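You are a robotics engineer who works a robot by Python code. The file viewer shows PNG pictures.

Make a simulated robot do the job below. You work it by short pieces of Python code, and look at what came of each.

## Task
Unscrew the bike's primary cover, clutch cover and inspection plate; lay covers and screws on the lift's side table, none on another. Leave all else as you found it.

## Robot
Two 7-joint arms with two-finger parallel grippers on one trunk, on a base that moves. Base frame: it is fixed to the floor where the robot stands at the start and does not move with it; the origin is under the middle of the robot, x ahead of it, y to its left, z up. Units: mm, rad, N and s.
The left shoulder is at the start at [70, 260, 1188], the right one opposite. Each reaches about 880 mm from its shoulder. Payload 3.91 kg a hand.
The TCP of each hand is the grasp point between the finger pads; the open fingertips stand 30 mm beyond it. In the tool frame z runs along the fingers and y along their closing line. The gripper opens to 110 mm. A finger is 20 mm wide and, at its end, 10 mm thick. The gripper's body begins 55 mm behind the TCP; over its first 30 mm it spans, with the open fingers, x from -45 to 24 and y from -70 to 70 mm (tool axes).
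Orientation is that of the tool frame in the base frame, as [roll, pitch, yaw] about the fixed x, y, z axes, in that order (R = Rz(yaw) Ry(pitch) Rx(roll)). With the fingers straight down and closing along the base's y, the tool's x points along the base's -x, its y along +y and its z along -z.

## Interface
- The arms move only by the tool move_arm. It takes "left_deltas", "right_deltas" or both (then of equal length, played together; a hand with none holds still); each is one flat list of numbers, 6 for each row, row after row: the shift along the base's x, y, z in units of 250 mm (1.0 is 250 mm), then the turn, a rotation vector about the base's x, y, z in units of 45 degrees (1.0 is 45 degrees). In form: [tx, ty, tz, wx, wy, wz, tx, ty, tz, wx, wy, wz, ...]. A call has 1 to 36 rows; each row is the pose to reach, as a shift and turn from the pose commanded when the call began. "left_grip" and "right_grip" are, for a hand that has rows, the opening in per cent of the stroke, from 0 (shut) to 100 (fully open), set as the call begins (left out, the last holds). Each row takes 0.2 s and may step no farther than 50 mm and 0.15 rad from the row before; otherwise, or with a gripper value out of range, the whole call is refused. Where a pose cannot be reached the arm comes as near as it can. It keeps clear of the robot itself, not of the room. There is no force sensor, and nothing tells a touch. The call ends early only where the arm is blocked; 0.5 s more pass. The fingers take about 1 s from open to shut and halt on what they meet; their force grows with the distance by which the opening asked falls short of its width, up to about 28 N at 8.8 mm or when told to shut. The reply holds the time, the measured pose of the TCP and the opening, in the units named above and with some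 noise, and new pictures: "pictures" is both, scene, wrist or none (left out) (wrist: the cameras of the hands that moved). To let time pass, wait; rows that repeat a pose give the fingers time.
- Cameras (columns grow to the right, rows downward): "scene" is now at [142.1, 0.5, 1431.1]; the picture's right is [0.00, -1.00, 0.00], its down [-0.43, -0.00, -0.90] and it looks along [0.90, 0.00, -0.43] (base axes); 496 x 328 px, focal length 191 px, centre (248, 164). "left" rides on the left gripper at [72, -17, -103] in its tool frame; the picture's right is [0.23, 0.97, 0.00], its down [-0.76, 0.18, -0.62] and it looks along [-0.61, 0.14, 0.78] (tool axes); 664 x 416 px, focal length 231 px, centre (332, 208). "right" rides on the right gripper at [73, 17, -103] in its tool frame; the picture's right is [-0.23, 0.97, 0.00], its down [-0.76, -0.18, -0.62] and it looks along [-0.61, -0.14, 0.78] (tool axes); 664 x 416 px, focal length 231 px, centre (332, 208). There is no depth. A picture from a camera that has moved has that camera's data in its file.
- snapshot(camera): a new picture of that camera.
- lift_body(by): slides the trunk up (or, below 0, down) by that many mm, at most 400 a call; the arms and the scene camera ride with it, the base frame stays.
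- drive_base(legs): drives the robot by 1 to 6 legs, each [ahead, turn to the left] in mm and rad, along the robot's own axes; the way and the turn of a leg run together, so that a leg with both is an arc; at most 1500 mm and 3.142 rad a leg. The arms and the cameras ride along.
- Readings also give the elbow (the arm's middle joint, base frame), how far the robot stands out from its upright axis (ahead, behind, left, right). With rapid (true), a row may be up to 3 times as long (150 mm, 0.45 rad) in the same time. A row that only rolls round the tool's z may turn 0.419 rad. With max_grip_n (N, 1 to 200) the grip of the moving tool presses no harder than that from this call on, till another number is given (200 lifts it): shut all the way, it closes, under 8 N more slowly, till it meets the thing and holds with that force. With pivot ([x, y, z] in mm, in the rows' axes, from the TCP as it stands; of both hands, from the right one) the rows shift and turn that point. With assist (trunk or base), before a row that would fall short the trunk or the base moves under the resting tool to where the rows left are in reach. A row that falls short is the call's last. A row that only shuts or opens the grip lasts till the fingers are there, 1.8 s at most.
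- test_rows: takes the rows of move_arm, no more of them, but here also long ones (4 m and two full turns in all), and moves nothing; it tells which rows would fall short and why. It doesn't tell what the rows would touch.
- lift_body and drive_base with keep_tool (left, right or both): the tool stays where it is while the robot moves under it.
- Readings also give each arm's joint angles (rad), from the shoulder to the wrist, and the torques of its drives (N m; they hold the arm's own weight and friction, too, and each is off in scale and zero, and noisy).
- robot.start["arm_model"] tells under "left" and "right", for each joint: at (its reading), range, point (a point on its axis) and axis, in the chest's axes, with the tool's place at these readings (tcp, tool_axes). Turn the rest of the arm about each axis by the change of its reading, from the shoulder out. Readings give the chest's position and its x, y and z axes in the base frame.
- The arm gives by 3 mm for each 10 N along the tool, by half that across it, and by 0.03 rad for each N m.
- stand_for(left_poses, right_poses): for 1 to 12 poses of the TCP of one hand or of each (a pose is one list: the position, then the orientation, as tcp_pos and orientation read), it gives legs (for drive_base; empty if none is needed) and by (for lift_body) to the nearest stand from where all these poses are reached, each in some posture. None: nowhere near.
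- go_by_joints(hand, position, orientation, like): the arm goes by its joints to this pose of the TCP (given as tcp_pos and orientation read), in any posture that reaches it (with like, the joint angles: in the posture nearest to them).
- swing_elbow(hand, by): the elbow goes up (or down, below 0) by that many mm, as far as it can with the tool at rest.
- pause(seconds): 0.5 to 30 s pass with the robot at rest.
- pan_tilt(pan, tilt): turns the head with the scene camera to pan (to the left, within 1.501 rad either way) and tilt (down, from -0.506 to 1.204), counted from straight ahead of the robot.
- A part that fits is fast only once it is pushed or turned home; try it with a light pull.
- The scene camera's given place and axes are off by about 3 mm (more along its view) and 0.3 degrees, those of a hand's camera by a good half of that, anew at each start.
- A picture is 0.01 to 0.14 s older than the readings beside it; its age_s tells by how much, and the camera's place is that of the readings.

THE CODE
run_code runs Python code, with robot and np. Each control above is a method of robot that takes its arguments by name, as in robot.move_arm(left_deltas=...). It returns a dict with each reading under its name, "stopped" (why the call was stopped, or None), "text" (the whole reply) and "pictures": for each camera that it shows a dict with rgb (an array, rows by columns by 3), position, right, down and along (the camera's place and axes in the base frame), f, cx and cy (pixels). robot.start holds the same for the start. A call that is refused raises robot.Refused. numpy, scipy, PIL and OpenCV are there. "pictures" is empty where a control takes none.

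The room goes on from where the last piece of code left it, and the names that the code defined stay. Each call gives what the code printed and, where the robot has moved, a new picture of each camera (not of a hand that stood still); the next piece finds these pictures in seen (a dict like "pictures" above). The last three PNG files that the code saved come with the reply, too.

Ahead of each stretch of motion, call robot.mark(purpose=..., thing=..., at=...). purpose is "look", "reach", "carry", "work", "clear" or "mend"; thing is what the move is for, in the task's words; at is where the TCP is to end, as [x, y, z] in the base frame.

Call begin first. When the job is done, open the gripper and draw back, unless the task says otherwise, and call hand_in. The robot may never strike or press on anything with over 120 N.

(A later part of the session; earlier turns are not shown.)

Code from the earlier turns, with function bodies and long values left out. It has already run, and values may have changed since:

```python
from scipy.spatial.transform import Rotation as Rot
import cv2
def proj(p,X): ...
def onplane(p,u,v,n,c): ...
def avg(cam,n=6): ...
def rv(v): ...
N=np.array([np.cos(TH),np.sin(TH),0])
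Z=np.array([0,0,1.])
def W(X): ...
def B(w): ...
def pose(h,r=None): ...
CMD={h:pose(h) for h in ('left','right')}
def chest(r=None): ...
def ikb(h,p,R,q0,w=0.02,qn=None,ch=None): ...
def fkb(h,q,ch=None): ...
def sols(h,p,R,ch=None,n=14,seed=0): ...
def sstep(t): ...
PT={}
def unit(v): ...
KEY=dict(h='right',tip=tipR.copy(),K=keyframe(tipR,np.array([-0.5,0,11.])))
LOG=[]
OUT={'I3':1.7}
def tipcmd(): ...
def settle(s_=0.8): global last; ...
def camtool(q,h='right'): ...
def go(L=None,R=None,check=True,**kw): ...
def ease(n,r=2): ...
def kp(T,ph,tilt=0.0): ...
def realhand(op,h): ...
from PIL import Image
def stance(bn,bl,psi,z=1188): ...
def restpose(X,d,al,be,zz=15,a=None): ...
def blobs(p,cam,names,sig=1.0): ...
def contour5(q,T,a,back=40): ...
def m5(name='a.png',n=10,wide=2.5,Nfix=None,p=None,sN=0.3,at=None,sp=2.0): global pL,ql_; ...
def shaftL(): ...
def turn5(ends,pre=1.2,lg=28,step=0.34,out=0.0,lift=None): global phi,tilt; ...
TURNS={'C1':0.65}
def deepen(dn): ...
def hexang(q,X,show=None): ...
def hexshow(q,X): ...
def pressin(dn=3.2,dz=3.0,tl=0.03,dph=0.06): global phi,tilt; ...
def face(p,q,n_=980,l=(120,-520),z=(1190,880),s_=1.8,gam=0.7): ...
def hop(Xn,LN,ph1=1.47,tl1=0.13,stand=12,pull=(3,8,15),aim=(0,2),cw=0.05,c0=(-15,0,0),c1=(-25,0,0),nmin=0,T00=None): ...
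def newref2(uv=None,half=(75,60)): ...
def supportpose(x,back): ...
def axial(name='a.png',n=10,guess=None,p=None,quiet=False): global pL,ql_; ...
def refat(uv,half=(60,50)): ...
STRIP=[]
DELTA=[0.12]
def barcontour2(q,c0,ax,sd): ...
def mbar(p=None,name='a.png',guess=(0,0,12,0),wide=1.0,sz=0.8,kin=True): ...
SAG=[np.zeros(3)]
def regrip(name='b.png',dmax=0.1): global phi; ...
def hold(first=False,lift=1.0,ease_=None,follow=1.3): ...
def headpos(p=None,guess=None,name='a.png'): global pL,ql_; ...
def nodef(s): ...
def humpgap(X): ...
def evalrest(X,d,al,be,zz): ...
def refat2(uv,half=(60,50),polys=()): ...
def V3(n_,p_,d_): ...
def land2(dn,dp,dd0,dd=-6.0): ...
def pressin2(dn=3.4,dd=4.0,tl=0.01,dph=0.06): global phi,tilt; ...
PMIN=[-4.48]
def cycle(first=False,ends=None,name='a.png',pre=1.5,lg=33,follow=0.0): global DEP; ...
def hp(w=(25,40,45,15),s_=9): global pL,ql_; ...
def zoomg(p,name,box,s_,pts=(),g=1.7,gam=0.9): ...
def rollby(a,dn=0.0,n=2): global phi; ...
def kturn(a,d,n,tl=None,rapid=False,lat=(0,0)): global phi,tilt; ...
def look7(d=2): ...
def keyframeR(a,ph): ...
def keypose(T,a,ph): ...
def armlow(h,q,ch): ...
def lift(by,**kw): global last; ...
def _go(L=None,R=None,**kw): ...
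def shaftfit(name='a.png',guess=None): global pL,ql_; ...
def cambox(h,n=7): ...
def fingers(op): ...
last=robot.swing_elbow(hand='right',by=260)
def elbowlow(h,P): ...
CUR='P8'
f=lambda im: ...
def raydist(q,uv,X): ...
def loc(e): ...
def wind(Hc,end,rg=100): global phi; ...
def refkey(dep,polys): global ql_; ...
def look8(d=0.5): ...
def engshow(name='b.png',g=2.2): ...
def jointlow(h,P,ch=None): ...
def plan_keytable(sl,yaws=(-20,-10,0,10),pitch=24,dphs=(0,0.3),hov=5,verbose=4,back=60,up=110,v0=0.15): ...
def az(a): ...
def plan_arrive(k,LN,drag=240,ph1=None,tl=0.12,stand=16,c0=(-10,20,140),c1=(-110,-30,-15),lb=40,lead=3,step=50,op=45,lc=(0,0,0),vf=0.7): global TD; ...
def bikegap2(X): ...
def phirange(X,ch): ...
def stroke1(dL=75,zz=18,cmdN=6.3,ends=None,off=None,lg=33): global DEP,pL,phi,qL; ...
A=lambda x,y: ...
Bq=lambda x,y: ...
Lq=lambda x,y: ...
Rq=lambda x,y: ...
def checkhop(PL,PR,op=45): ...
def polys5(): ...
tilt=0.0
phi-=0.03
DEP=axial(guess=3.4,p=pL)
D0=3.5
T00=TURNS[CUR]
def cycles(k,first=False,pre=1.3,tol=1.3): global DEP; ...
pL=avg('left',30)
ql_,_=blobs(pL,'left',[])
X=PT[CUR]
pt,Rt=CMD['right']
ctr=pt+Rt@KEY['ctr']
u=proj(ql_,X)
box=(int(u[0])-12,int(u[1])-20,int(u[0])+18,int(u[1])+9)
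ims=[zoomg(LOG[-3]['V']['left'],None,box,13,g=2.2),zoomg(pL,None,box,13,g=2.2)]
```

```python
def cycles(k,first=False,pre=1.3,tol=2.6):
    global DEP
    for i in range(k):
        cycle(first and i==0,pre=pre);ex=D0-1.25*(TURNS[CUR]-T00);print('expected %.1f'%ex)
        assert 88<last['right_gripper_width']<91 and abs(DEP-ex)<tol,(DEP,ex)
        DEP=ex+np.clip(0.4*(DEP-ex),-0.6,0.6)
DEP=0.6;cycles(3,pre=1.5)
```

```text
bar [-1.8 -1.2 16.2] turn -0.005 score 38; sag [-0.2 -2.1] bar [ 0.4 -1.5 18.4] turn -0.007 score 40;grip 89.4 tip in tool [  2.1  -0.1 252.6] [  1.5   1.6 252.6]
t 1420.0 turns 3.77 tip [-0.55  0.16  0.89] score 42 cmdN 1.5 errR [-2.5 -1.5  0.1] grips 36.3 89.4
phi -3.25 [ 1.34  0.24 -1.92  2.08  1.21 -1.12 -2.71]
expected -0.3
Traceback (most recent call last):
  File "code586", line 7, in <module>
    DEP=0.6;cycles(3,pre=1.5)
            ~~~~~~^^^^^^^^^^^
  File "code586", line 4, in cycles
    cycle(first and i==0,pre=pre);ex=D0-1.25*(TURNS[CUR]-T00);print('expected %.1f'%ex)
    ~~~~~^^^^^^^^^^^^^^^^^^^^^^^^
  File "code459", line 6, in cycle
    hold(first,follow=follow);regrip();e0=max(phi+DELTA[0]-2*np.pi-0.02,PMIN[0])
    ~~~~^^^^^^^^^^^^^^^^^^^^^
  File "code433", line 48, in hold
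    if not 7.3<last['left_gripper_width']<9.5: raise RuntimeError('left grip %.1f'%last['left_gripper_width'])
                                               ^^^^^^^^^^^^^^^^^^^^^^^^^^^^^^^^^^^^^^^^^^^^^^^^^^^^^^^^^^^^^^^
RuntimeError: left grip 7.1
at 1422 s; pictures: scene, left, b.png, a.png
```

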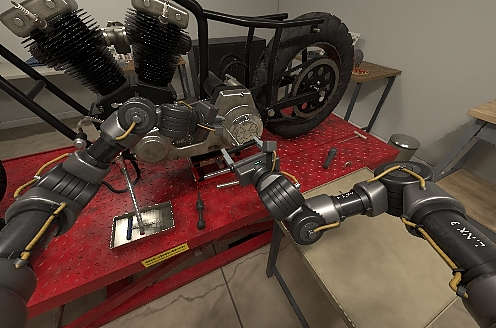

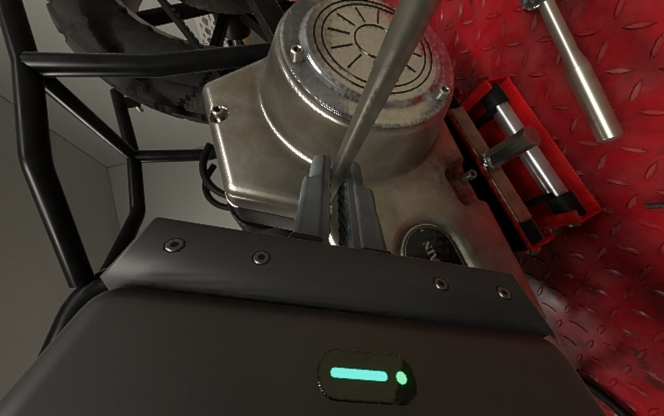

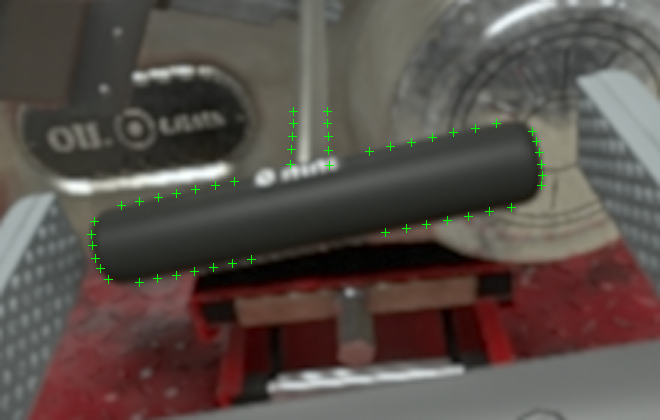

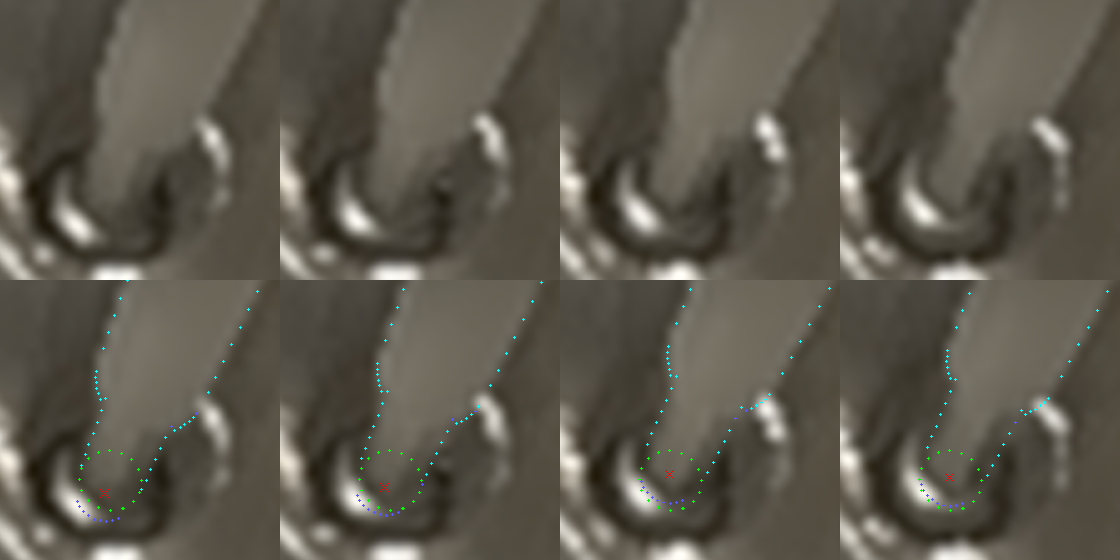

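```python
def hold(first=False,lift=1.0,ease_=None,follow=1.3):
    pl,Rl=CMD['left'];pr,Rr=CMD['right']
    if first:
        x=shaftL();pl=pl+x[1]*Rl[:,1]+lift*Z
    else: pl=pl-0.2*np.clip(SAG[0]@Rl[:,1],-8,8)*Rl[:,1]-follow*N
    en=-(pose('right')[0]-pr)@N;d=np.clip(en-1.0,0,2.5) if ease_ is None else ease_
    go(L=[(pl,Rl)],R=[(pr-d*N,Rr)],lg=0,quiet=True)
    if not 6.3<last['left_gripper_width']<9.5:
        settle(0.5)
        if not 6.3<last['left_gripper_width']<9.5: raise RuntimeError('left grip %.1f'%last['left_gripper_width'])
regrip();e0=max(phi+DELTA[0]-2*np.pi-0.02,PMIN[0]);turn5([e0,e0+0.05,e0+0.1],pre=1.5,lg=33,out=0.6);settle(0.5);DEP=axial(None,guess=DEP-1.3);DEP=0.5*(DEP+D0-1.25*(TURNS[CUR]-T00))
cycles(2,pre=1.4)
```

```text
bar [ 0.3 -1.7 17.8] turn -0.011 score 40; sag [ 0.3 -0.2] bar [ 0.9 -1.  18. ] turn -0.003 score 39;grip 89.2 tip in tool [  0.1   0.4 252.6] [ -0.3   1.6 252.6]
t 1434.2 turns 4.76 tip [-2.46  0.1   0.99] score 45 cmdN 0.5 errR [-2.  -2.3  1.2] grips 36.6 89.2
 bar [-0.4 -0.4 18.3] turn -0.005 score 40; sag [-1.  -1.2] bar [ 0.6  0.2 19.2] turn 0.043 score 41;grip 89.2 tip in tool [  1.3  -0.8 252.6] [ -0.3   0.1 252.8]
t 1447.1 turns 5.76 tip [-4.35  0.13  2.02] score 48 cmdN -1.2 errR [-2.8 -2.1  1.5] grips 36.8 89.2
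phi -3.25 [ 1.31  0.24 -1.88  2.09  1.22 -1.1  -2.75]
expected -2.7
 bar [ 1.4 -0.3 19.2] turn 0.043 score 39; sag [-0.9  0.9] bar [ 0.5  0.6 19.2] turn -0.004 score 40;grip 89.3 tip in tool [ -0.8  -1.  252.6] [ -1.8   0.  252.6]
t 1461.3 turns 6.76 tip [-5.63 -0.04  0.66] score 46 cmdN -2.5 errR [-1.5 -1.2  1. ] grips 36.4 89.3
phi -3.23 [ 1.25  0.24 -1.82  2.09  1.22 -1.08 -2.8 ]
expected -4.0
at 1461 s; pictures: scene, right, left, b.png, a.png
```

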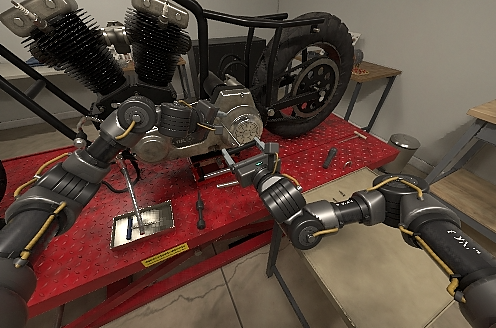

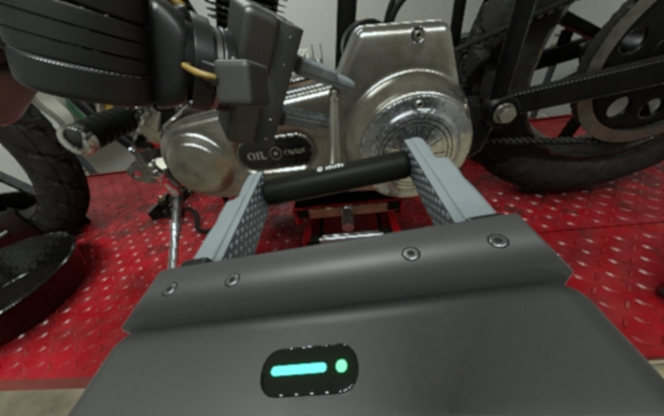

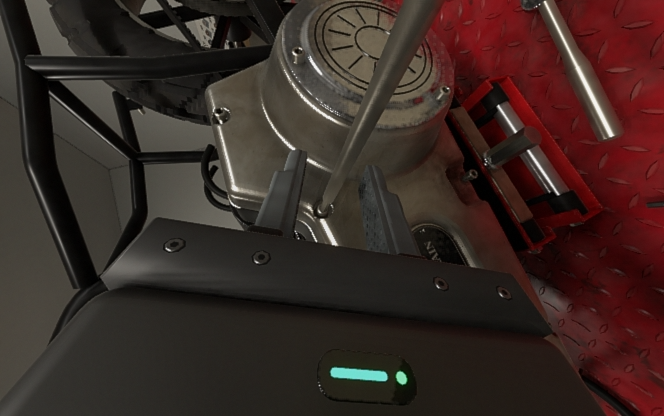

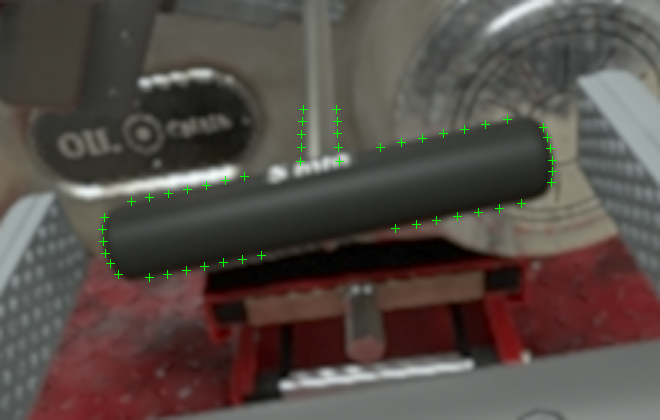

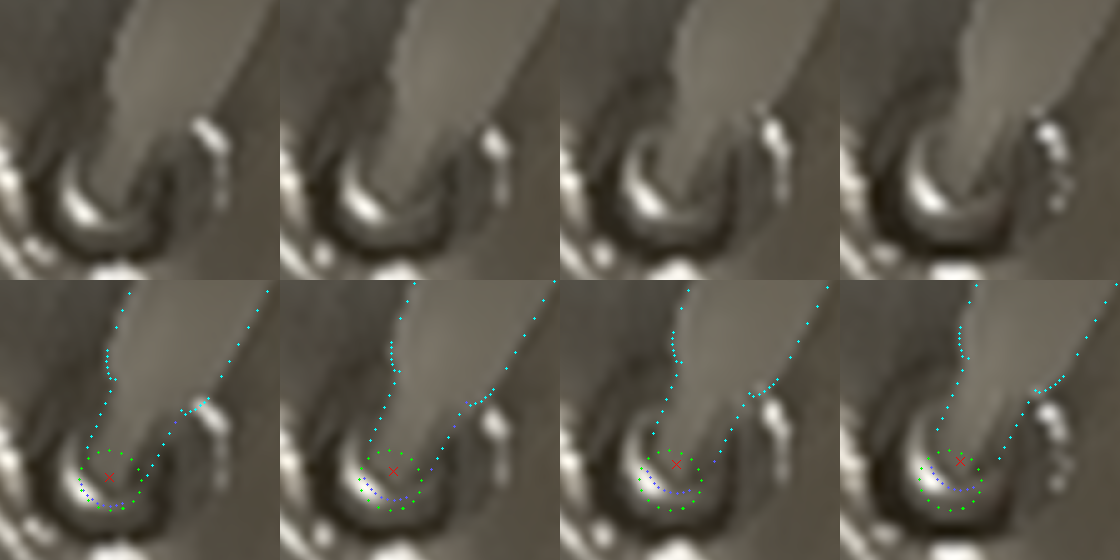

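```python
print(TURNS)
cycles(1,pre=1.4)
def lastturn(span=5.6):
    global DEP
    hold(False,follow=0.0);regrip()
    turn5([phi-0.25],pre=0.6,lg=33,out=0.0,step=0.14);settle(0.5);c_,t_=mbar(None,None,guess=(0,-1,19,DELTA[0]*45),wide=0.8);print(last['right_joint torques'][6])
    assert abs(t_-DELTA[0])<0.075
    a=min(span,phi-PMIN[0]);kturn(-a,-1.0,int(np.ceil(a/0.33))+1,rapid=True);TURNS[CUR]+=a/6.283;DEP=axial(guess=DEP-1.2)
```

```text
{'C1': np.float64(1.6628655010999518), 'C2': 0.8276057040778557, 'C3': 0.7973662648903956, 'P6': np.float64(8.963661285480917), 'P7': np.float64(8.614692990372436), 'P8': np.float64(8.31799344846461), 'P1': np.float64(5.766361082138317), 'P5': np.float64(6.759774513410798)}
 bar [ 0.2 -0.8 17.9] turn -0.007 score 39; sag [-0.5 -0.2] bar [-0.  -1.  19.2] turn -0.013 score 40;grip 89.4 tip in tool [  0.2  -0.5 252.6] [ -1.9   0.2 253.2]
t 1475.4 turns 7.76 tip [-6.23  0.3   1.36] score 46 cmdN -3.8 errR [-3.3 -1.6  1.7] grips 36.5 89.4
phi -3.25 [ 1.24  0.24 -1.81  2.1   1.22 -1.1  -2.84]
expected -5.2
at 1475 s; pictures: scene, right, b.png, a.png
```

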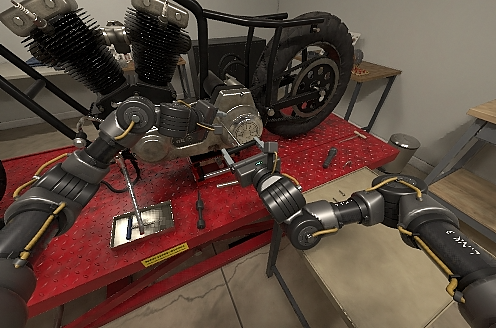

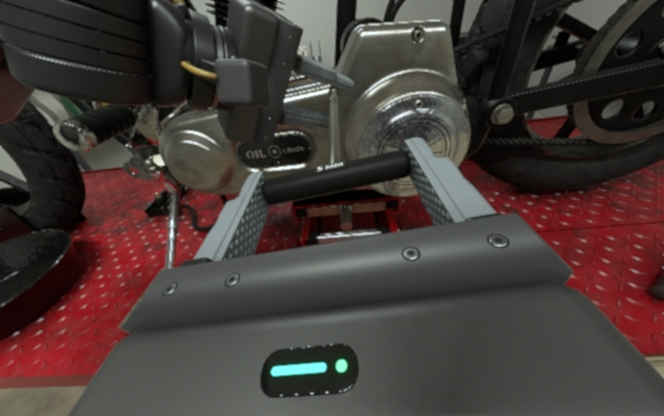

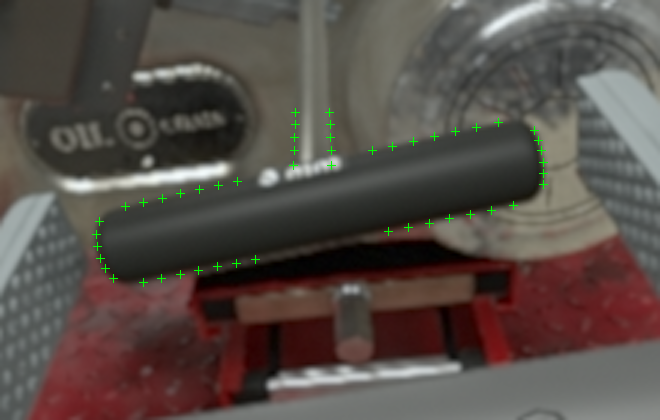

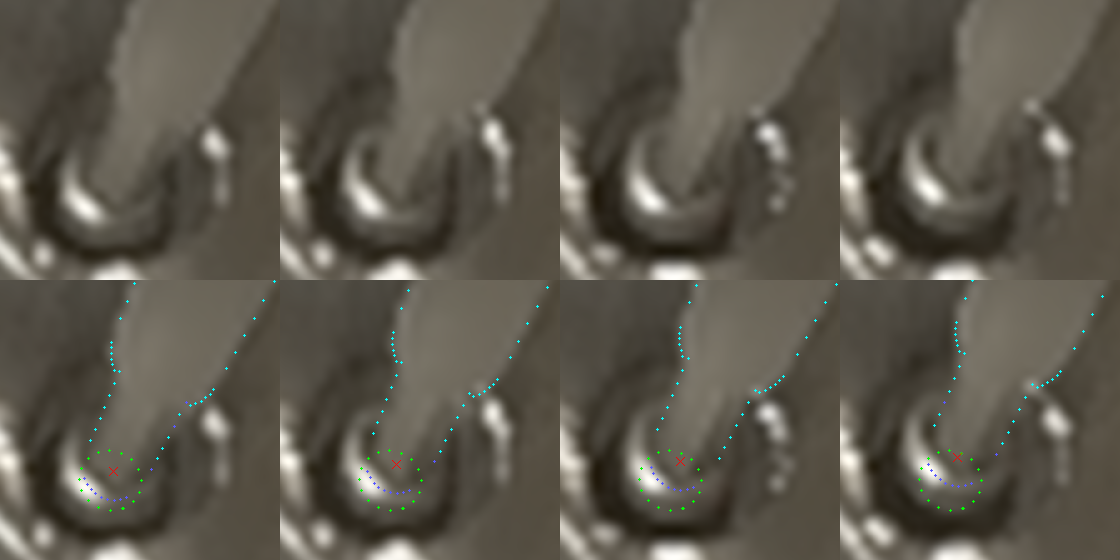

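```python
DEP=-5.9;lastturn(3.3)
robot.mark(purpose='work',thing='primary cover screw: draw it out on the key',at=[float(x) for x in CMD['right'][0]-40*N])
STRIP.clear();hp();TD=Z.copy()
kturn(-0.9,-3.0,7,tl=0.02,lat=(0,-2.8));e=look8()
```

```text
bar [-2.  -0.2 18.1] turn -0.007 score 39; sag [-1.3 -1.9] bar [ 0.5 -1.6 18.4] turn -0.001 score 38;grip 89.4 tip in tool [  2.   -1.  252.6] [  1.3  -0.2 253.7]
 bar [ 1.4 -0.8 18.2] turn -0.004 score 34;0.26
phi -0.52 tip [-6.3 -0.   0. ] tq7 0.27 grip 89.4 err [ 0.  -1.4  0.8] [-0.001  0.001 -0.009]
t 1488.3 turns 8.33 tip [-7.42  1.19 -0.52] score 47 cmdN -6.3 errR [ 0.  -1.4  0.8] grips 36.6 89.4
[-6.3 -0.   0. ] [ 0.  -1.4  0.8]
phi -1.42 tip [-9.3 -0.  -2.8] tq7 0.28 grip 89.4 err [ 0.5 -1.5  1.6] [-0.001 -0.008 -0.003]
[-9.3 -0.  -2.8] [ 0.5 -1.5  1.6]
t 1491.0 phi -1.42 tip [-8.81 -1.68 -1.22] cmd [-9.3 -0.  -2.8] axis [-0.005  0.024] score 44 err [ 0.5 -1.5  1.6] scale 0.11 tq [14.53, -3.15, 5.19, 3.48, 0.72, 1.0, 0.28]
at 1491 s; pictures: scene, right, a.png, b.png
```

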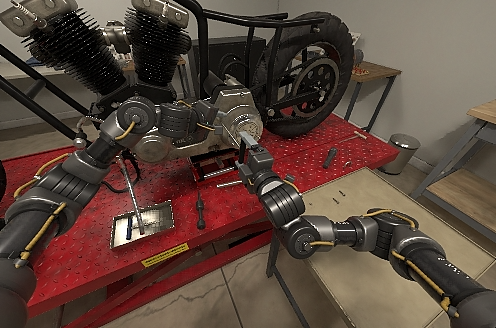

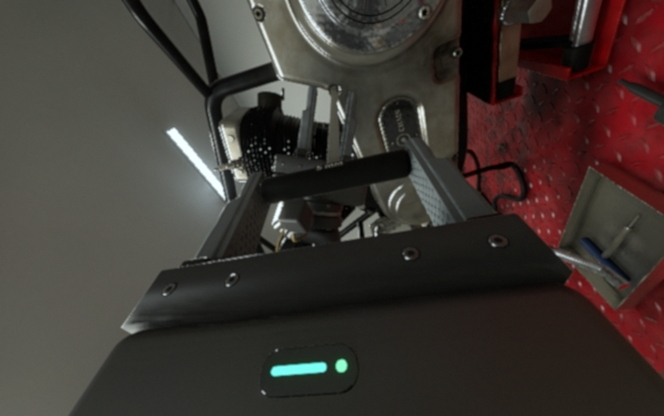

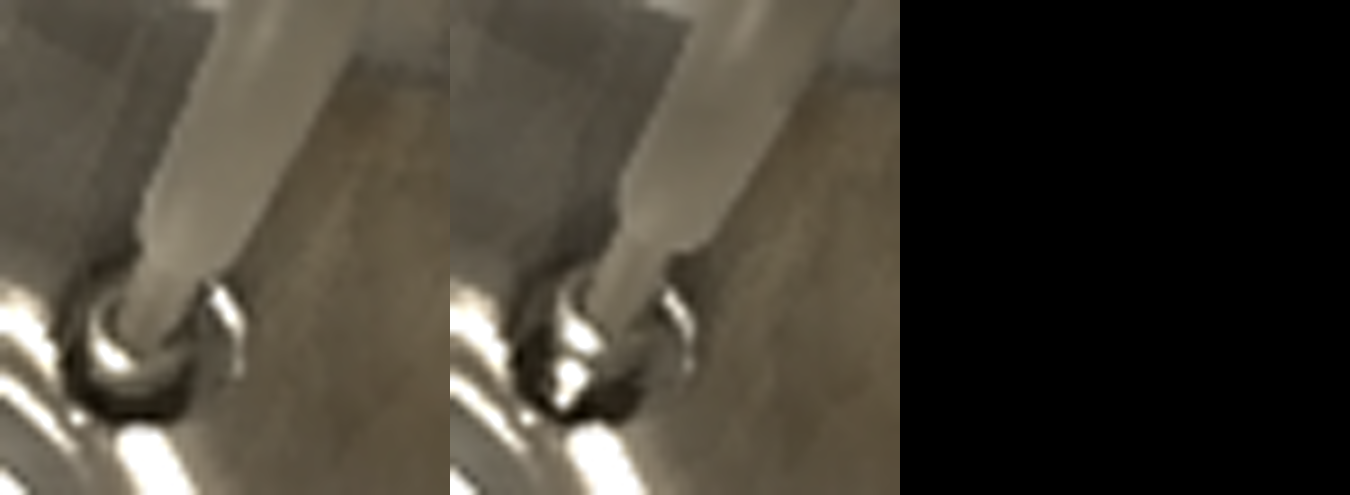

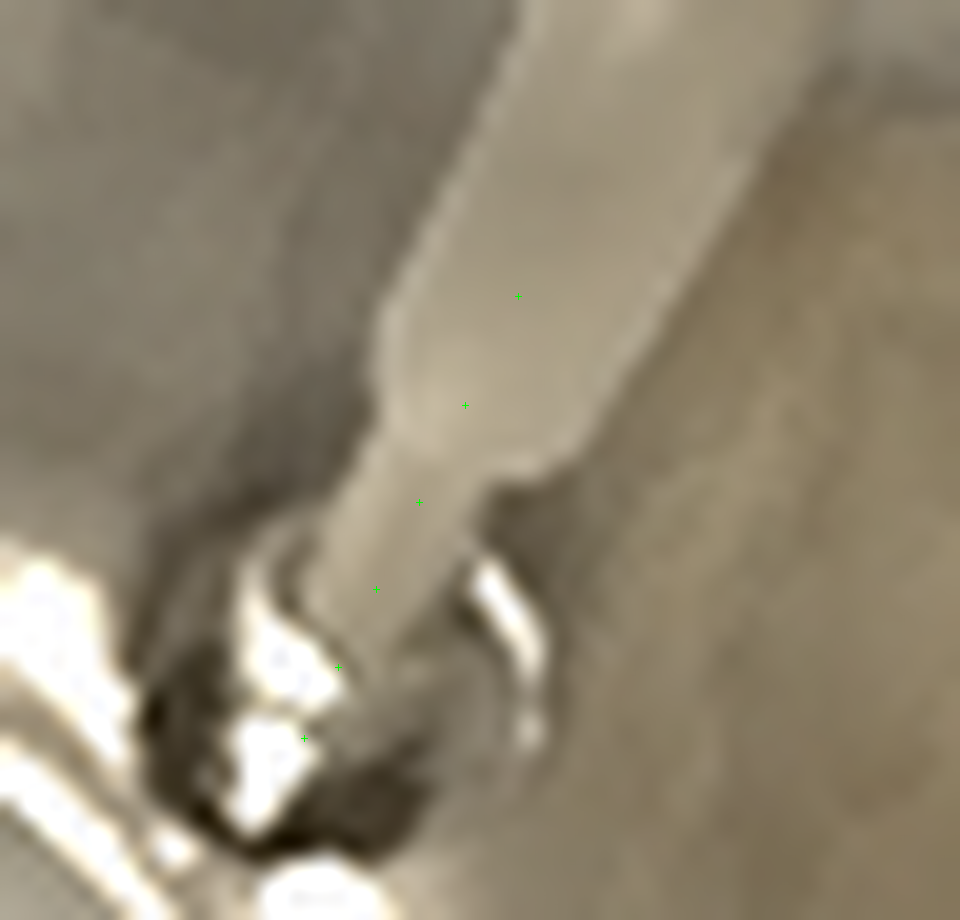

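```python
kturn(-1.7,-7.0,8,tl=0.05,rapid=True,lat=(0.5,-1.2));e=look8();engshow('c.png')
```

```text
phi -3.12 tip [-16.3   0.5  -4. ] tq7 0.28 grip 89.4 err [ 0.1 -1.5  0.9] [-0.003 -0.005  0.012]
[-16.3   0.5  -4. ] [ 0.1 -1.5  0.9]
t 1493.7 phi -3.12 tip [-15.84  -0.83  -1.02] cmd [-16.3   0.5  -4. ] axis [0.    0.057] score 39 err [ 0.1 -1.5  0.9] scale 0.11 tq [14.46, -3.18, 5.27, 3.11, 0.77, 1.04, 0.28]
at 1494 s; pictures: scene, right, a.png, b.png, c.png
```

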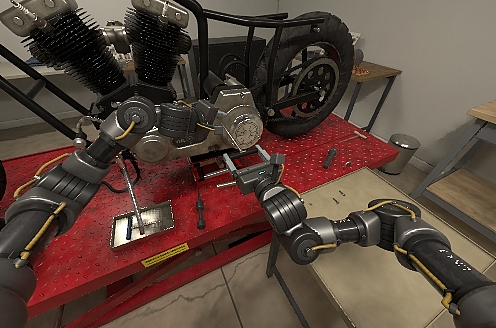

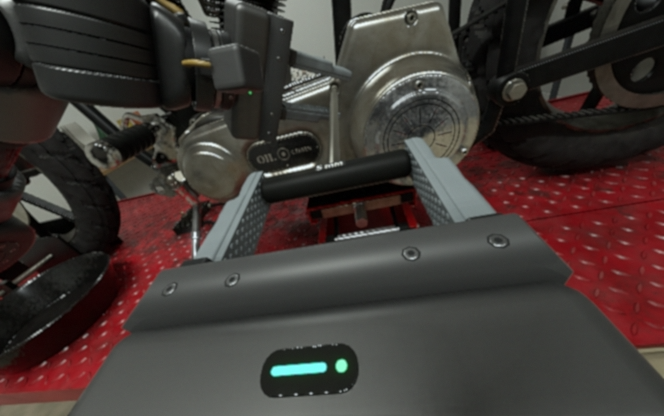

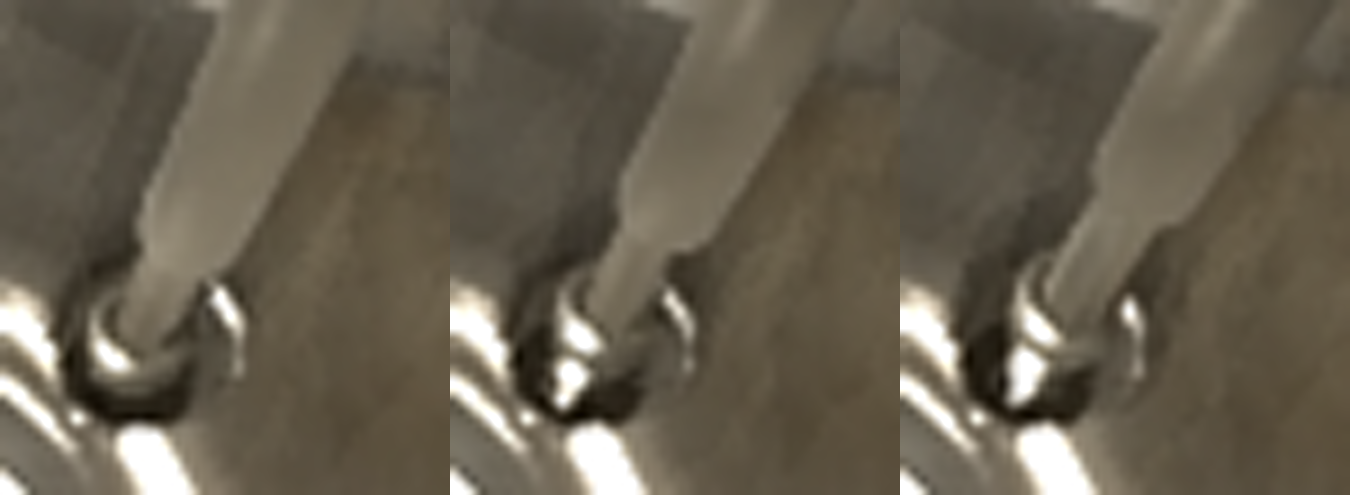

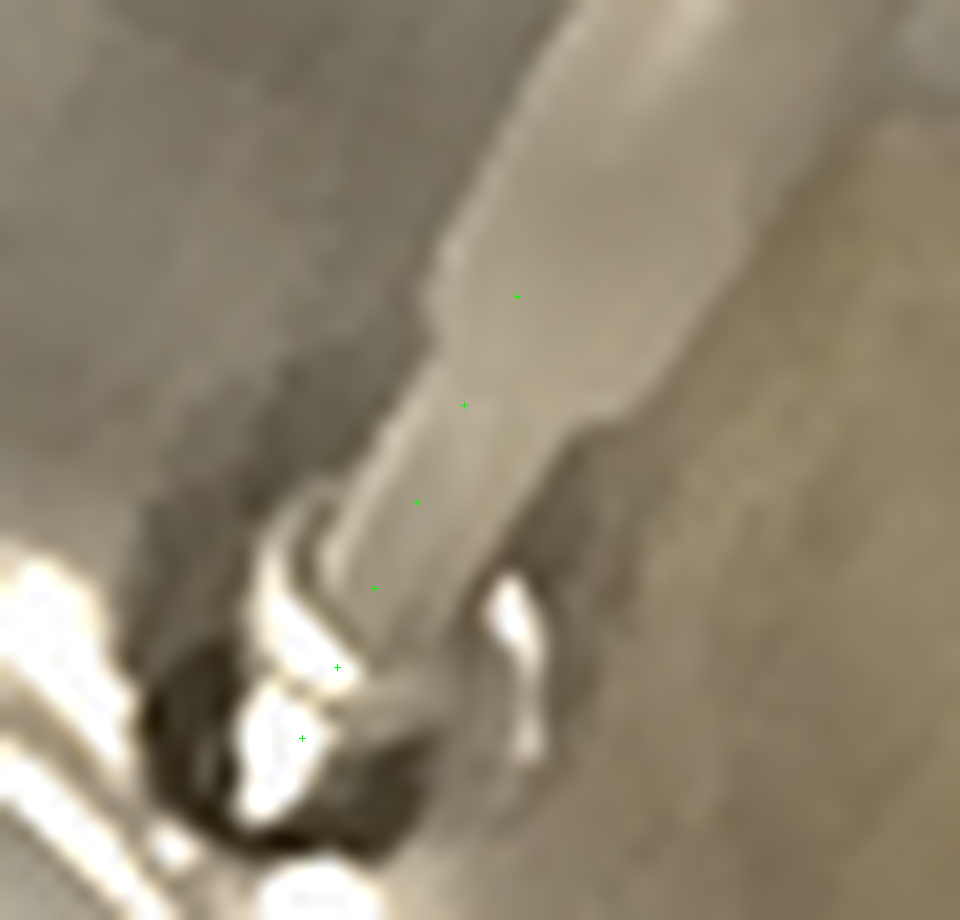

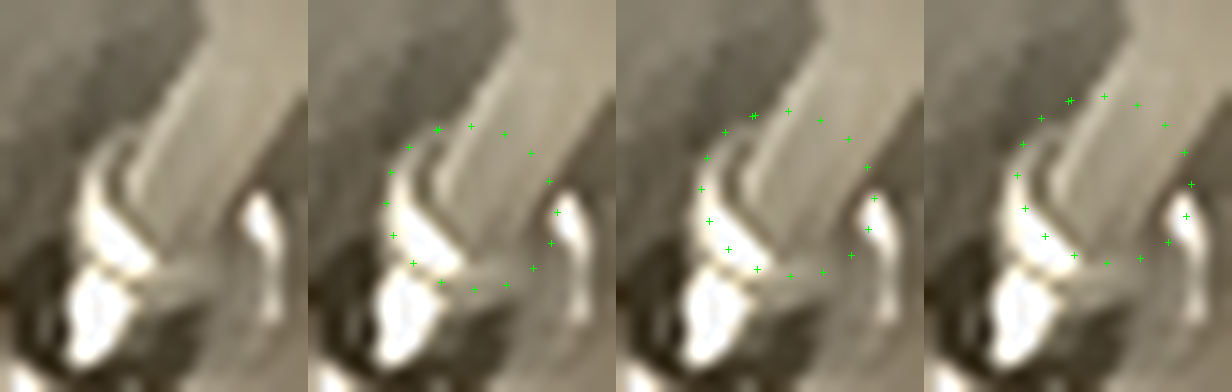

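```python
OUT['P5']=15.5
ch=chest();print(W(ch[0]).round(),W(ch[1][:,0]).round(3))
for k in ('P4','P2','P3'): print(k,*phirange(PT[k],ch),sep='\n   ')
```

```text
[ 222.  -18. 1191.] [ 0.877 -0.48  -0.   ]
P4
   q3 -1.4 phi -2.68..3.32 q5 1.26 el [-282  919]
P2
   q3 -1.0 phi -2.70..3.30 q5 0.56 el [-180  843]
   q3 -1.4 phi -2.98..3.02 q5 0.96 el [-268  859]
   q3 -1.8 phi -3.21..2.79 q5 1.29 el [-313  914]
P3
at 1494 s; pictures: none, as the robot has not moved
```

```python
robot.mark(purpose='look',thing='floor to the left of the robot',at=[float(x) for x in CMD['right'][0]])
r=robot.pan_tilt(pan=1.5,tilt=0.95);Image.fromarray(cv2.resize(np.asarray(r['pictures']['scene']['rgb']).astype(np.uint8),None,fx=2,fy=2)).save('a.png')
q=r['pictures']['scene']
for uv in ((0,327),(248,327),(495,327),(0,164),(248,164),(495,164)): print(uv,W(onplane(q,*uv,Z,0)).round())
last=robot.pan_tilt(pan=0.05,tilt=0.72)
for st in ((222,200,-0.5),(222,240,-0.5),(200,220,-0.4)):
    ch=stance(*st,z=1191);print(st)
    for k in ('P4','P2','P3'): print(' ',k,*phirange(PT[k],ch),sep=' | ')
```

```text
(0, 327) [-918.  667.    0.]
(248, 327) [241. -79.   0.]
(495, 327) [1395. -822.    0.]
(0, 164) [-1023.  2060.     0.]
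(248, 164) [844. 858.   0.]
(495, 164) [2701. -338.    0.]
(222, 200, -0.5)
  | P4 | q3 -0.6 phi -3.35..2.65 q5 0.01 el [-179  870] | q3 -1.0 phi -3.53..2.47 q5 0.33 el [-275  931] | q3 -1.4 phi -3.68..2.32 q5 0.60 el [-328 1007] | q3 -1.8 phi -3.83..2.17 q5 0.84 el [-348 1087] | q3 -2.2 phi -3.97..2.03 q5 1.10 el [-335 1169] | q3 -2.5 phi -4.11..1.89 q5 1.36 el [-292 1237]
  | P2 | q3 -0.6 phi -3.12..2.88 q5 0.09 el [-114  827] | q3 -1.0 phi -3.32..2.68 q5 0.43 el [-208  861] | q3 -1.4 phi -3.50..2.50 q5 0.73 el [-268  913] | q3 -1.8 phi -3.65..2.35 q5 0.99 el [-297  974] | q3 -2.2 phi -3.80..2.20 q5 1.26 el [-294 1038]
  | P3 | q3 -1.0 phi -2.80..3.20 q5 0.63 el [-54 844] | q3 -1.4 phi -3.01..2.99 q5 1.01 el [-145  890] | q3 -1.8 phi -3.19..2.81 q5 1.35 el [-185  967]
(222, 240, -0.5)
  | P4 | q3 -0.6 phi -3.57..2.43 q5 -0.09 el [-196  891] | q3 -1.0 phi -3.73..2.27 q5 0.21 el [-276  957] | q3 -1.4 phi -3.87..2.13 q5 0.46 el [-318 1030] | q3 -1.8 phi -4.00..2.00 q5 0.69 el [-334 1105] | q3 -2.2 phi -4.13..1.87 q5 0.93 el [-322 1181] | q3 -2.5 phi -4.26..1.74 q5 1.18 el [-285 1245]
  | P2 | q3 -0.6 phi -3.26..2.74 q5 0.06 el [-121  836] | q3 -1.0 phi -3.45..2.55 q5 0.39 el [-205  878] | q3 -1.4 phi -3.61..2.39 q5 0.66 el [-258  931] | q3 -1.8 phi -3.76..2.24 q5 0.92 el [-284  990] | q3 -2.2 phi -3.91..2.09 q5 1.17 el [-282 1051] | q3 -2.5 phi -4.05..1.95 q5 1.41 el [-254 1101]
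  | P3 | q3 -0.6 phi -2.72..3.28 q5 0.17 el [ 58 840] | q3 -1.0 phi -2.95..3.05 q5 0.59 el [-68 848] | q3 -1.4 phi -3.14..2.86 q5 0.94 el [-151  902] | q3 -1.8 phi -3.30..2.70 q5 1.26 el [-187  978]
(200, 220, -0.4)
  | P4 | q3 -0.6 phi -3.48..2.52 q5 0.04 el [-212  888] | q3 -1.0 phi -3.63..2.37 q5 0.34 el [-290  954] | q3 -1.4 phi -3.76..2.24 q5 0.59 el [-331 1026] | q3 -1.8 phi -3.88..2.12 q5 0.82 el [-344 1098] | q3 -2.2 phi -4.00..2.00 q5 1.06 el [-332 1171] | q3 -2.5 phi -4.12..1.88 q5 1.31 el [-295 1234]
  | P2 | q3 -0.6 phi -3.22..2.78 q5 0.17 el [-143  836] | q3 -1.0 phi -3.41..2.59 q5 0.49 el [-225  877] | q3 -1.4 phi -3.56..2.44 q5 0.77 el [-274  931] | q3 -1.8 phi -3.70..2.30 q5 1.02 el [-295  988] | q3 -2.2 phi -3.84..2.16 q5 1.27 el [-289 1047]
  | P3 | q3 -0.6 phi -2.67..3.33 q5 0.30 el [ 37 840] | q3 -1.0 phi -2.89..3.11 q5 0.71 el [-83 851] | q3 -1.4 phi -3.07..2.93 q5 1.06 el [-157  905] | q3 -1.8 phi -3.22..2.78 q5 1.39 el [-187  979]
at 1498 s; pictures: scene, a.png
```

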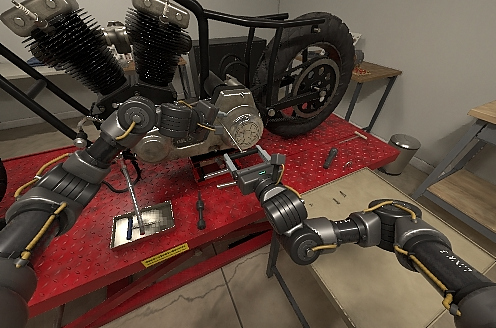

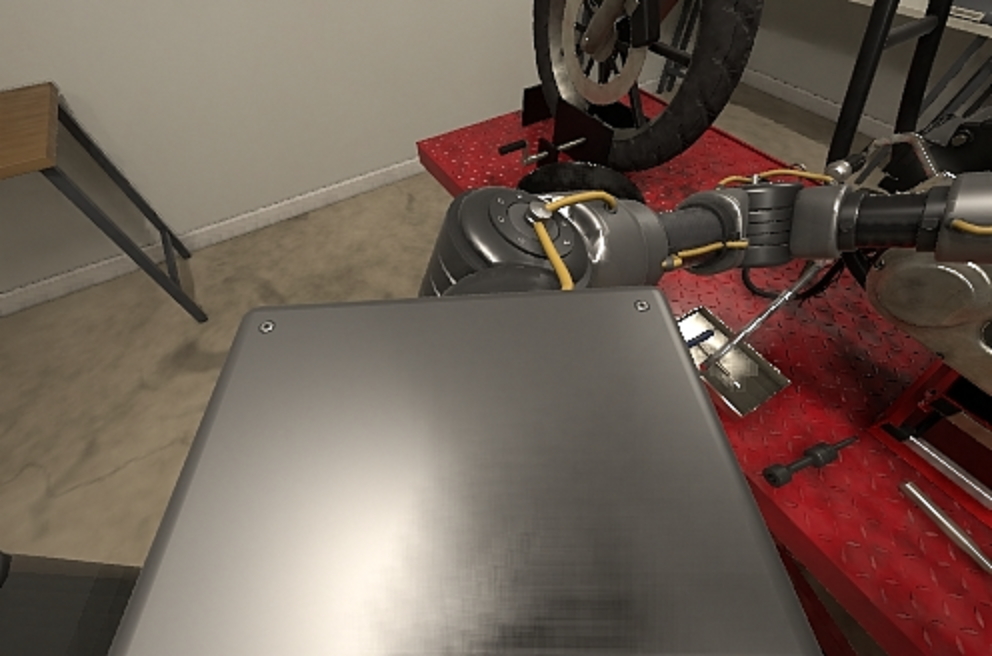

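```python
chB=stance(222,220,-0.5,z=1191);HL=realhand(45,'left');q0=last['left_joint angles']
for k in ('P4','P3','P2'):
    for be in (-30,-15,0,15,30,45,60,75):
        o=[]
        for d in (50,70,85):
            p,R=restpose(PT[k],d,58,be,zz=18);g=bikegap2(W(p+HL@R.T)).min();o.append(round(g))
        p,R=restpose(PT[k],60,58,be,zz=18);q,e,er=ikb('left',p,R,q0,w=0.01,ch=chB);S=sols('left',p,R,chB,n=6)
        JJ=W(np.array(fkb('left',q,chB)[2]))
        print(k,be,o,'near q',q.round(2),round(e,1),'wrist',JJ[5].round(),'elbow',JJ[3].round(),'best marg %.2f'%(S[0][0] if S else -1))
```

```text
P4 -30 [21, 32, 41] near q [ 0.71  0.1  -0.62  1.33  0.18  0.07  2.3 ] 0.0 wrist [814.  51. 990.] elbow [651. 306. 921.] best marg 0.40
P4 -15 [14, 27, 36] near q [ 0.8   0.24 -0.75  1.45  0.1  -0.23  2.34] 0.0 wrist [ 814.   69. 1033.] elbow [689. 340. 947.] best marg 0.52
P4 0 [4, 23, 30] near q [ 0.94  0.34 -0.86  1.53 -0.07 -0.48  2.44] 0.0 wrist [ 814.   75. 1078.] elbow [726. 360. 991.] best marg 0.59
P4 15 [5, 24, 30] near q [ 1.1   0.38 -0.92  1.53 -0.38 -0.65  2.59] 0.0 wrist [ 814.   69. 1124.] elbow [ 753.  358. 1043.] best marg 0.60
P4 30 [13, 26, 38] near q [ 1.24  0.33 -0.92  1.45 -0.77 -0.75  2.73] 0.0 wrist [ 814.   51. 1166.] elbow [ 765.  331. 1091.] best marg 0.52
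P4 45 [25, 34, 43] near q [ 1.39  0.22 -0.93  1.27 -1.11 -0.78  2.82] 0.0 wrist [ 814.   23. 1203.] elbow [ 763.  289. 1142.] best marg 0.17
P4 60 [27, 47, 58] near q [ 1.53  0.08 -0.99  0.99 -1.32 -0.78  2.79] 0.0 wrist [ 814.  -13. 1231.] elbow [ 744.  238. 1195.] best marg 0.20
P4 75 [27, 47, 62] near q [ 1.65 -0.11 -0.96  0.54 -1.38 -0.87  2.54] 0.0 wrist [ 814.  -56. 1249.] elbow [ 701.  178. 1237.] best marg 0.20
P3 -30 [7, 27, 33] near q [ 0.4   0.32 -0.38  1.56  0.02  0.2   2.34] 0.0 wrist [815. 205. 916.] elbow [606. 431. 868.] best marg 0.68
P3 -15 [7, 27, 36] near q [ 0.46  0.48 -0.49  1.69 -0.03 -0.06  2.35] 0.0 wrist [815. 223. 958.] elbow [639. 472. 895.] best marg 0.66
P3 0 [10, 28, 30] near q [ 0.57  0.61 -0.6   1.78 -0.15 -0.31  2.41] 0.0 wrist [ 815.  229. 1004.] elbow [676. 498. 936.] best marg 0.65
P3 15 [7, 21, 24] near q [ 0.75  0.69 -0.72  1.82 -0.37 -0.52  2.53] 0.0 wrist [ 815.  223. 1050.] elbow [713. 505. 983.] best marg 0.65
P3 30 [-8, -2, 7] near q [ 0.95  0.69 -0.8   1.82 -0.72 -0.66  2.7 ] 0.0 wrist [ 815.  205. 1092.] elbow [ 744.  487. 1030.] best marg 0.36
P3 45 [-20, -16, -1] near q [ 1.15  0.62 -0.88  1.74 -1.12 -0.73  2.89] 0.0 wrist [ 815.  177. 1129.] elbow [ 769.  445. 1076.] best marg 0.11
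P3 60 [-20, -13, -11] near q [ 1.3   0.49 -0.94  1.6  -1.47 -0.76  3.  ] 0.7 wrist [ 816.  141. 1156.] elbow [ 779.  389. 1115.] best marg 0.27
P3 75 [-18, -13, -11] near q [ 1.55  0.41 -1.32  1.42 -1.47 -0.56  3.  ] 9.0 wrist [ 827.  103. 1173.] elbow [ 783.  352. 1193.] best marg 0.13
P2 -30 [1, 6, 15] near q [ 0.58  0.04 -0.52  1.02  0.13  0.47  2.22] 0.0 wrist [814.  73. 849.] elbow [611. 305. 890.] best marg 0.36
P2 -15 [27, 45, 54] near q [ 0.62  0.2  -0.71  1.22  0.15  0.12  2.23] 0.0 wrist [814.  91. 891.] elbow [642. 349. 899.] best marg 0.49
P2 0 [24, 44, 59] near q [ 0.71  0.32 -0.86  1.36  0.08 -0.19  2.27] 0.0 wrist [814.  97. 937.] elbow [678. 376. 927.] best marg 0.59
P2 15 [24, 44, 59] near q [ 0.86  0.39 -1.    1.44 -0.08 -0.46  2.35] 0.0 wrist [814.  91. 983.] elbow [715. 385. 969.] best marg 0.64
P2 30 [24, 44, 59] near q [ 1.02  0.4  -1.08  1.44 -0.36 -0.65  2.49] 0.0 wrist [ 814.   73. 1025.] elbow [ 742.  372. 1015.] best marg 0.62
P2 45 [18, 35, 49] near q [ 1.15  0.33 -1.08  1.36 -0.72 -0.77  2.61] 0.0 wrist [ 814.   45. 1062.] elbow [ 753.  335. 1055.] best marg 0.47
P2 60 [24, 43, 56] near q [ 1.27  0.2  -1.08  1.16 -1.04 -0.84  2.67] 0.0 wrist [ 814.    9. 1090.] elbow [ 750.  282. 1093.] best marg 0.32
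P2 75 [24, 44, 59] near q [ 1.37  0.03 -1.09  0.85 -1.24 -0.89  2.6 ] 0.0 wrist [ 814.  -34. 1107.] elbow [ 729.  220. 1131.] best marg 0.30
at 1498 s; pictures: none, as the robot has not moved
```

```python
Xp=PT['P3']+B([-105,-238,0]);LN3=(66,58,-5,16,0)
TD0=TD.copy();p0,R0=CMD['right'];T0=tipcmd();pl0,Rl0=CMD['left']
PR=[kp(T0+B(d),phi,tilt) for d in ([-1.5,-0.3,1.2],[-5,-0.5,2.4],[-13,-0.5,2.5])];PL=[(pl0,Rl0)]*3
Ta=T0+B([-13,-0.5,2.5]);Tb=Xp-18*N;l0=tilt*TD0;l1=0.12*az(60);pl1,Rl1=restpose(Xp,*LN3[:3],zz=LN3[3]);w=Rot.from_matrix(Rl1@Rl0.T).as_rotvec();S0=pl0+15*Rl0[:,2];S1=pl1+15*Rl1[:,2];ph1=1.595
for t in ease(14,1):
    T=(1-t)**3*Ta+3*t*(1-t)**2*(Ta-45*N)+3*t*t*(1-t)*(Tb+B([15,-20,20]))+t**3*Tb;e_=sstep(t);l=l0+(l1-l0)*e_;TD=unit(l)
    PR.append(kp(T,phi+(ph1-phi)*t,np.linalg.norm(l)));Rl=rv(w*e_)@Rl0;S=T+(S0-Ta)*(1-e_)+(S1-Tb)*e_;PL.append((S-15*Rl[:,2],Rl))
ok=checkhop(PL,PR)
```

```text
every row is in reach
R {'n': 17, 'err': np.float64(0.0), 'marg': np.float64(0.0), 'travel': np.float64(4.8), 'maxstep': np.float64(0.37), 'q': array([ 0.68,  0.24, -1.85,  2.23,  1.44, -0.51,  1.48])} [895. 914.]
L {'n': 17, 'err': np.float64(0.0), 'marg': np.float64(0.07), 'travel': np.float64(1.8), 'maxstep': np.float64(0.16), 'q': array([ 0.38,  0.58, -0.69,  2.08,  0.12, -0.46,  2.24])} [897. 956.]
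left-bike [30, 30, 30, 32, 37, 42, 47, 53, 61, 69, 78, 87, 95, 99, 99, 99, 99]
key-bike [9, 13, 21, 26, 36, 45, 47, 49, 53, 58, 65, 72, 79, 87, 94, 99, 99]
left-key [18, 19, 19, 19, 19, 20, 20, 20, 20, 20, 20, 20, 20, 20, 20, 20, 20] hands [48, 50, 55, 49, 45, 45, 51, 60, 72, 71, 56, 43, 42, 44, 52, 63, 69]
at 1498 s; pictures: scene
```

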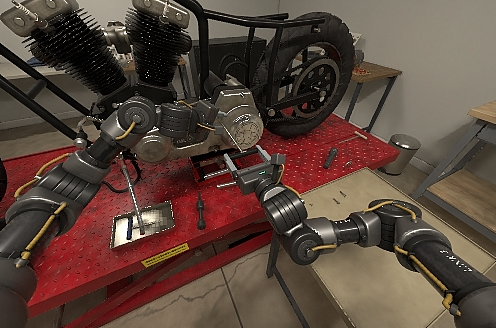

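```python
robot.mark(purpose='clear',thing='primary cover screw, left loose in its hole',at=[float(x) for x in PR[-1][0]])
go(R=PR[:3],quiet=True);hp();u=proj(ql_,PT[CUR]);zoomg(pL,'b.png',(int(u[0])-15,int(u[1])-36,int(u[0])+33,int(u[1])+10),20,pts=[proj(ql_,PT[CUR]+d*N) for d in (0,-10,-20,-30)],g=1.8)
```

```text
[-29.3   0.   -1.5] [ 1.6 -1.7  1.5]
at 1499 s; pictures: scene, right, a.png, b.png
```

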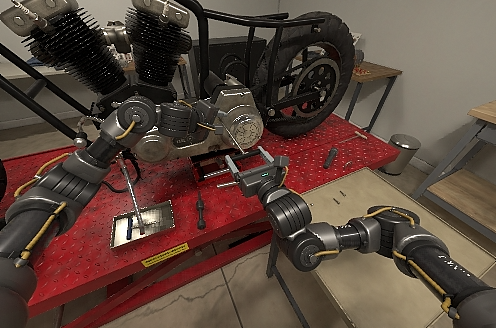

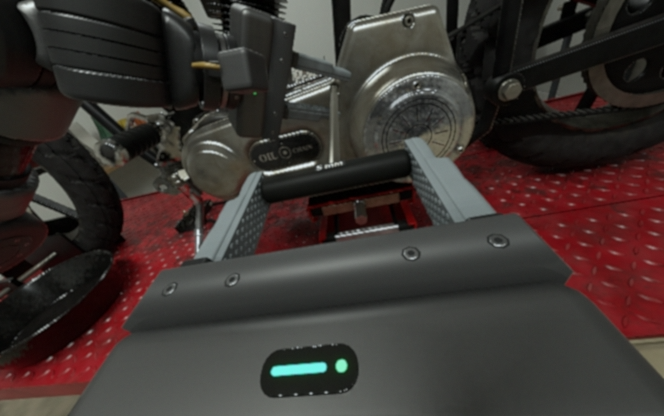

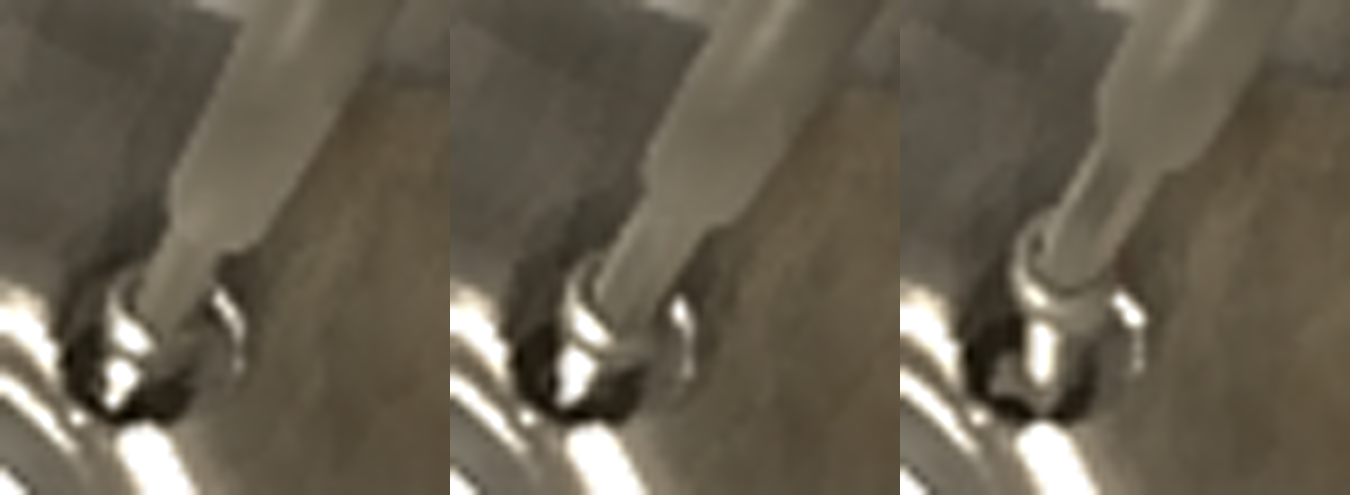

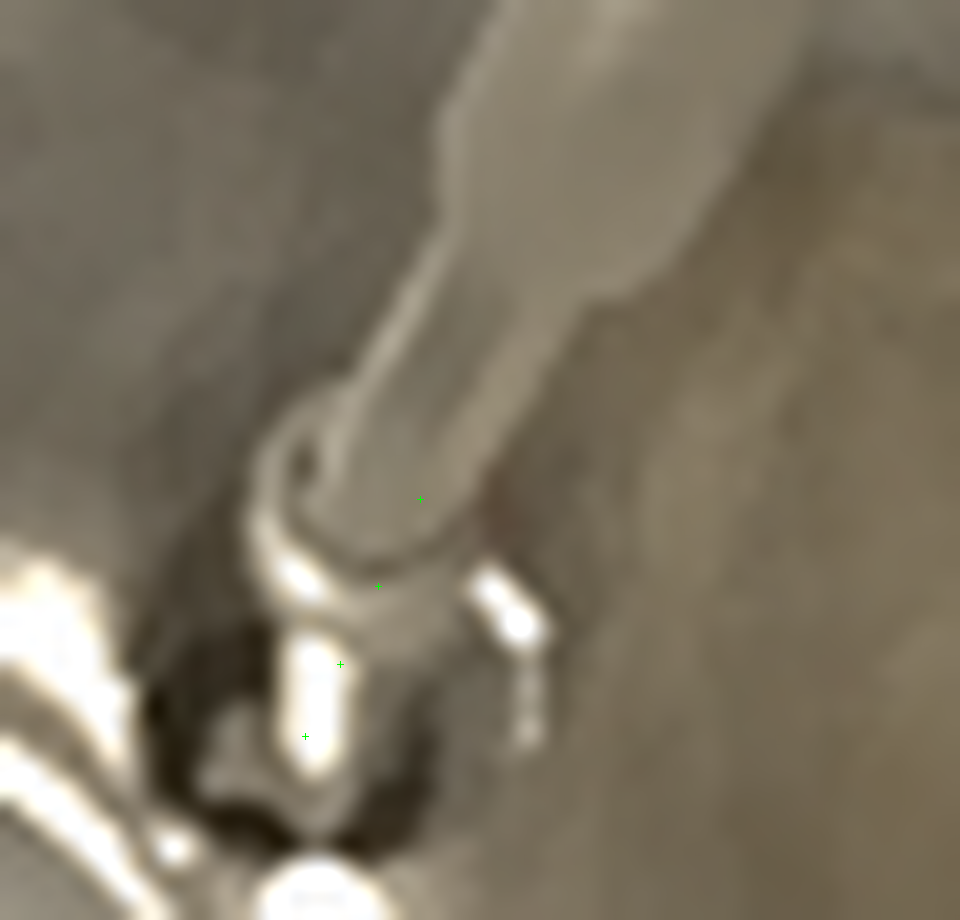

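```python
TD=TD0.copy();pL=avg('left',24);e=m5(p=pL,at=[-27.5,-1,0],wide=4,sp=4,sN=0.3,name='a.png');engshow('b.png');x=shaftL()
pl0,Rl=CMD['left'];ahead=(x*0).sum()
pt,Rt=camtool(ql_,'left');o=Rt.T@(LOG[-1]['T']-pt);print('tip in left tool',o.round(1))
for adv in (30,34,38):
    pn=pl0+adv*N+x[1]*Rl[:,1];print(adv,[bikegap2(W(pn+realhand(op,'left')@Rl.T)).min().round(1) for op in (36,24,10)])
```

```text
t 1498.7 phi -3.12 tip [-27.51  -1.32   0.77] cmd [-29.3   0.   -1.5] axis [-0.002  0.056] score 39 err [ 1.6 -1.7  1.5] scale 0.23 tq [14.45, -3.55, 5.08, 3.09, 0.57, 1.13, 0.26]
shaft in left tool [ 0.   1.6 19.1] [-0.856 -0.054  0.514] tip is 37 ahead
tip in left tool [-31.3  -0.4  37.9]
30 [np.float64(11.1), np.float64(11.1), np.float64(11.1)]
34 [np.float64(7.1), np.float64(7.1), np.float64(7.1)]
38 [np.float64(3.1), np.float64(3.1), np.float64(3.1)]
at 1499 s; pictures: a.png, b.png
```

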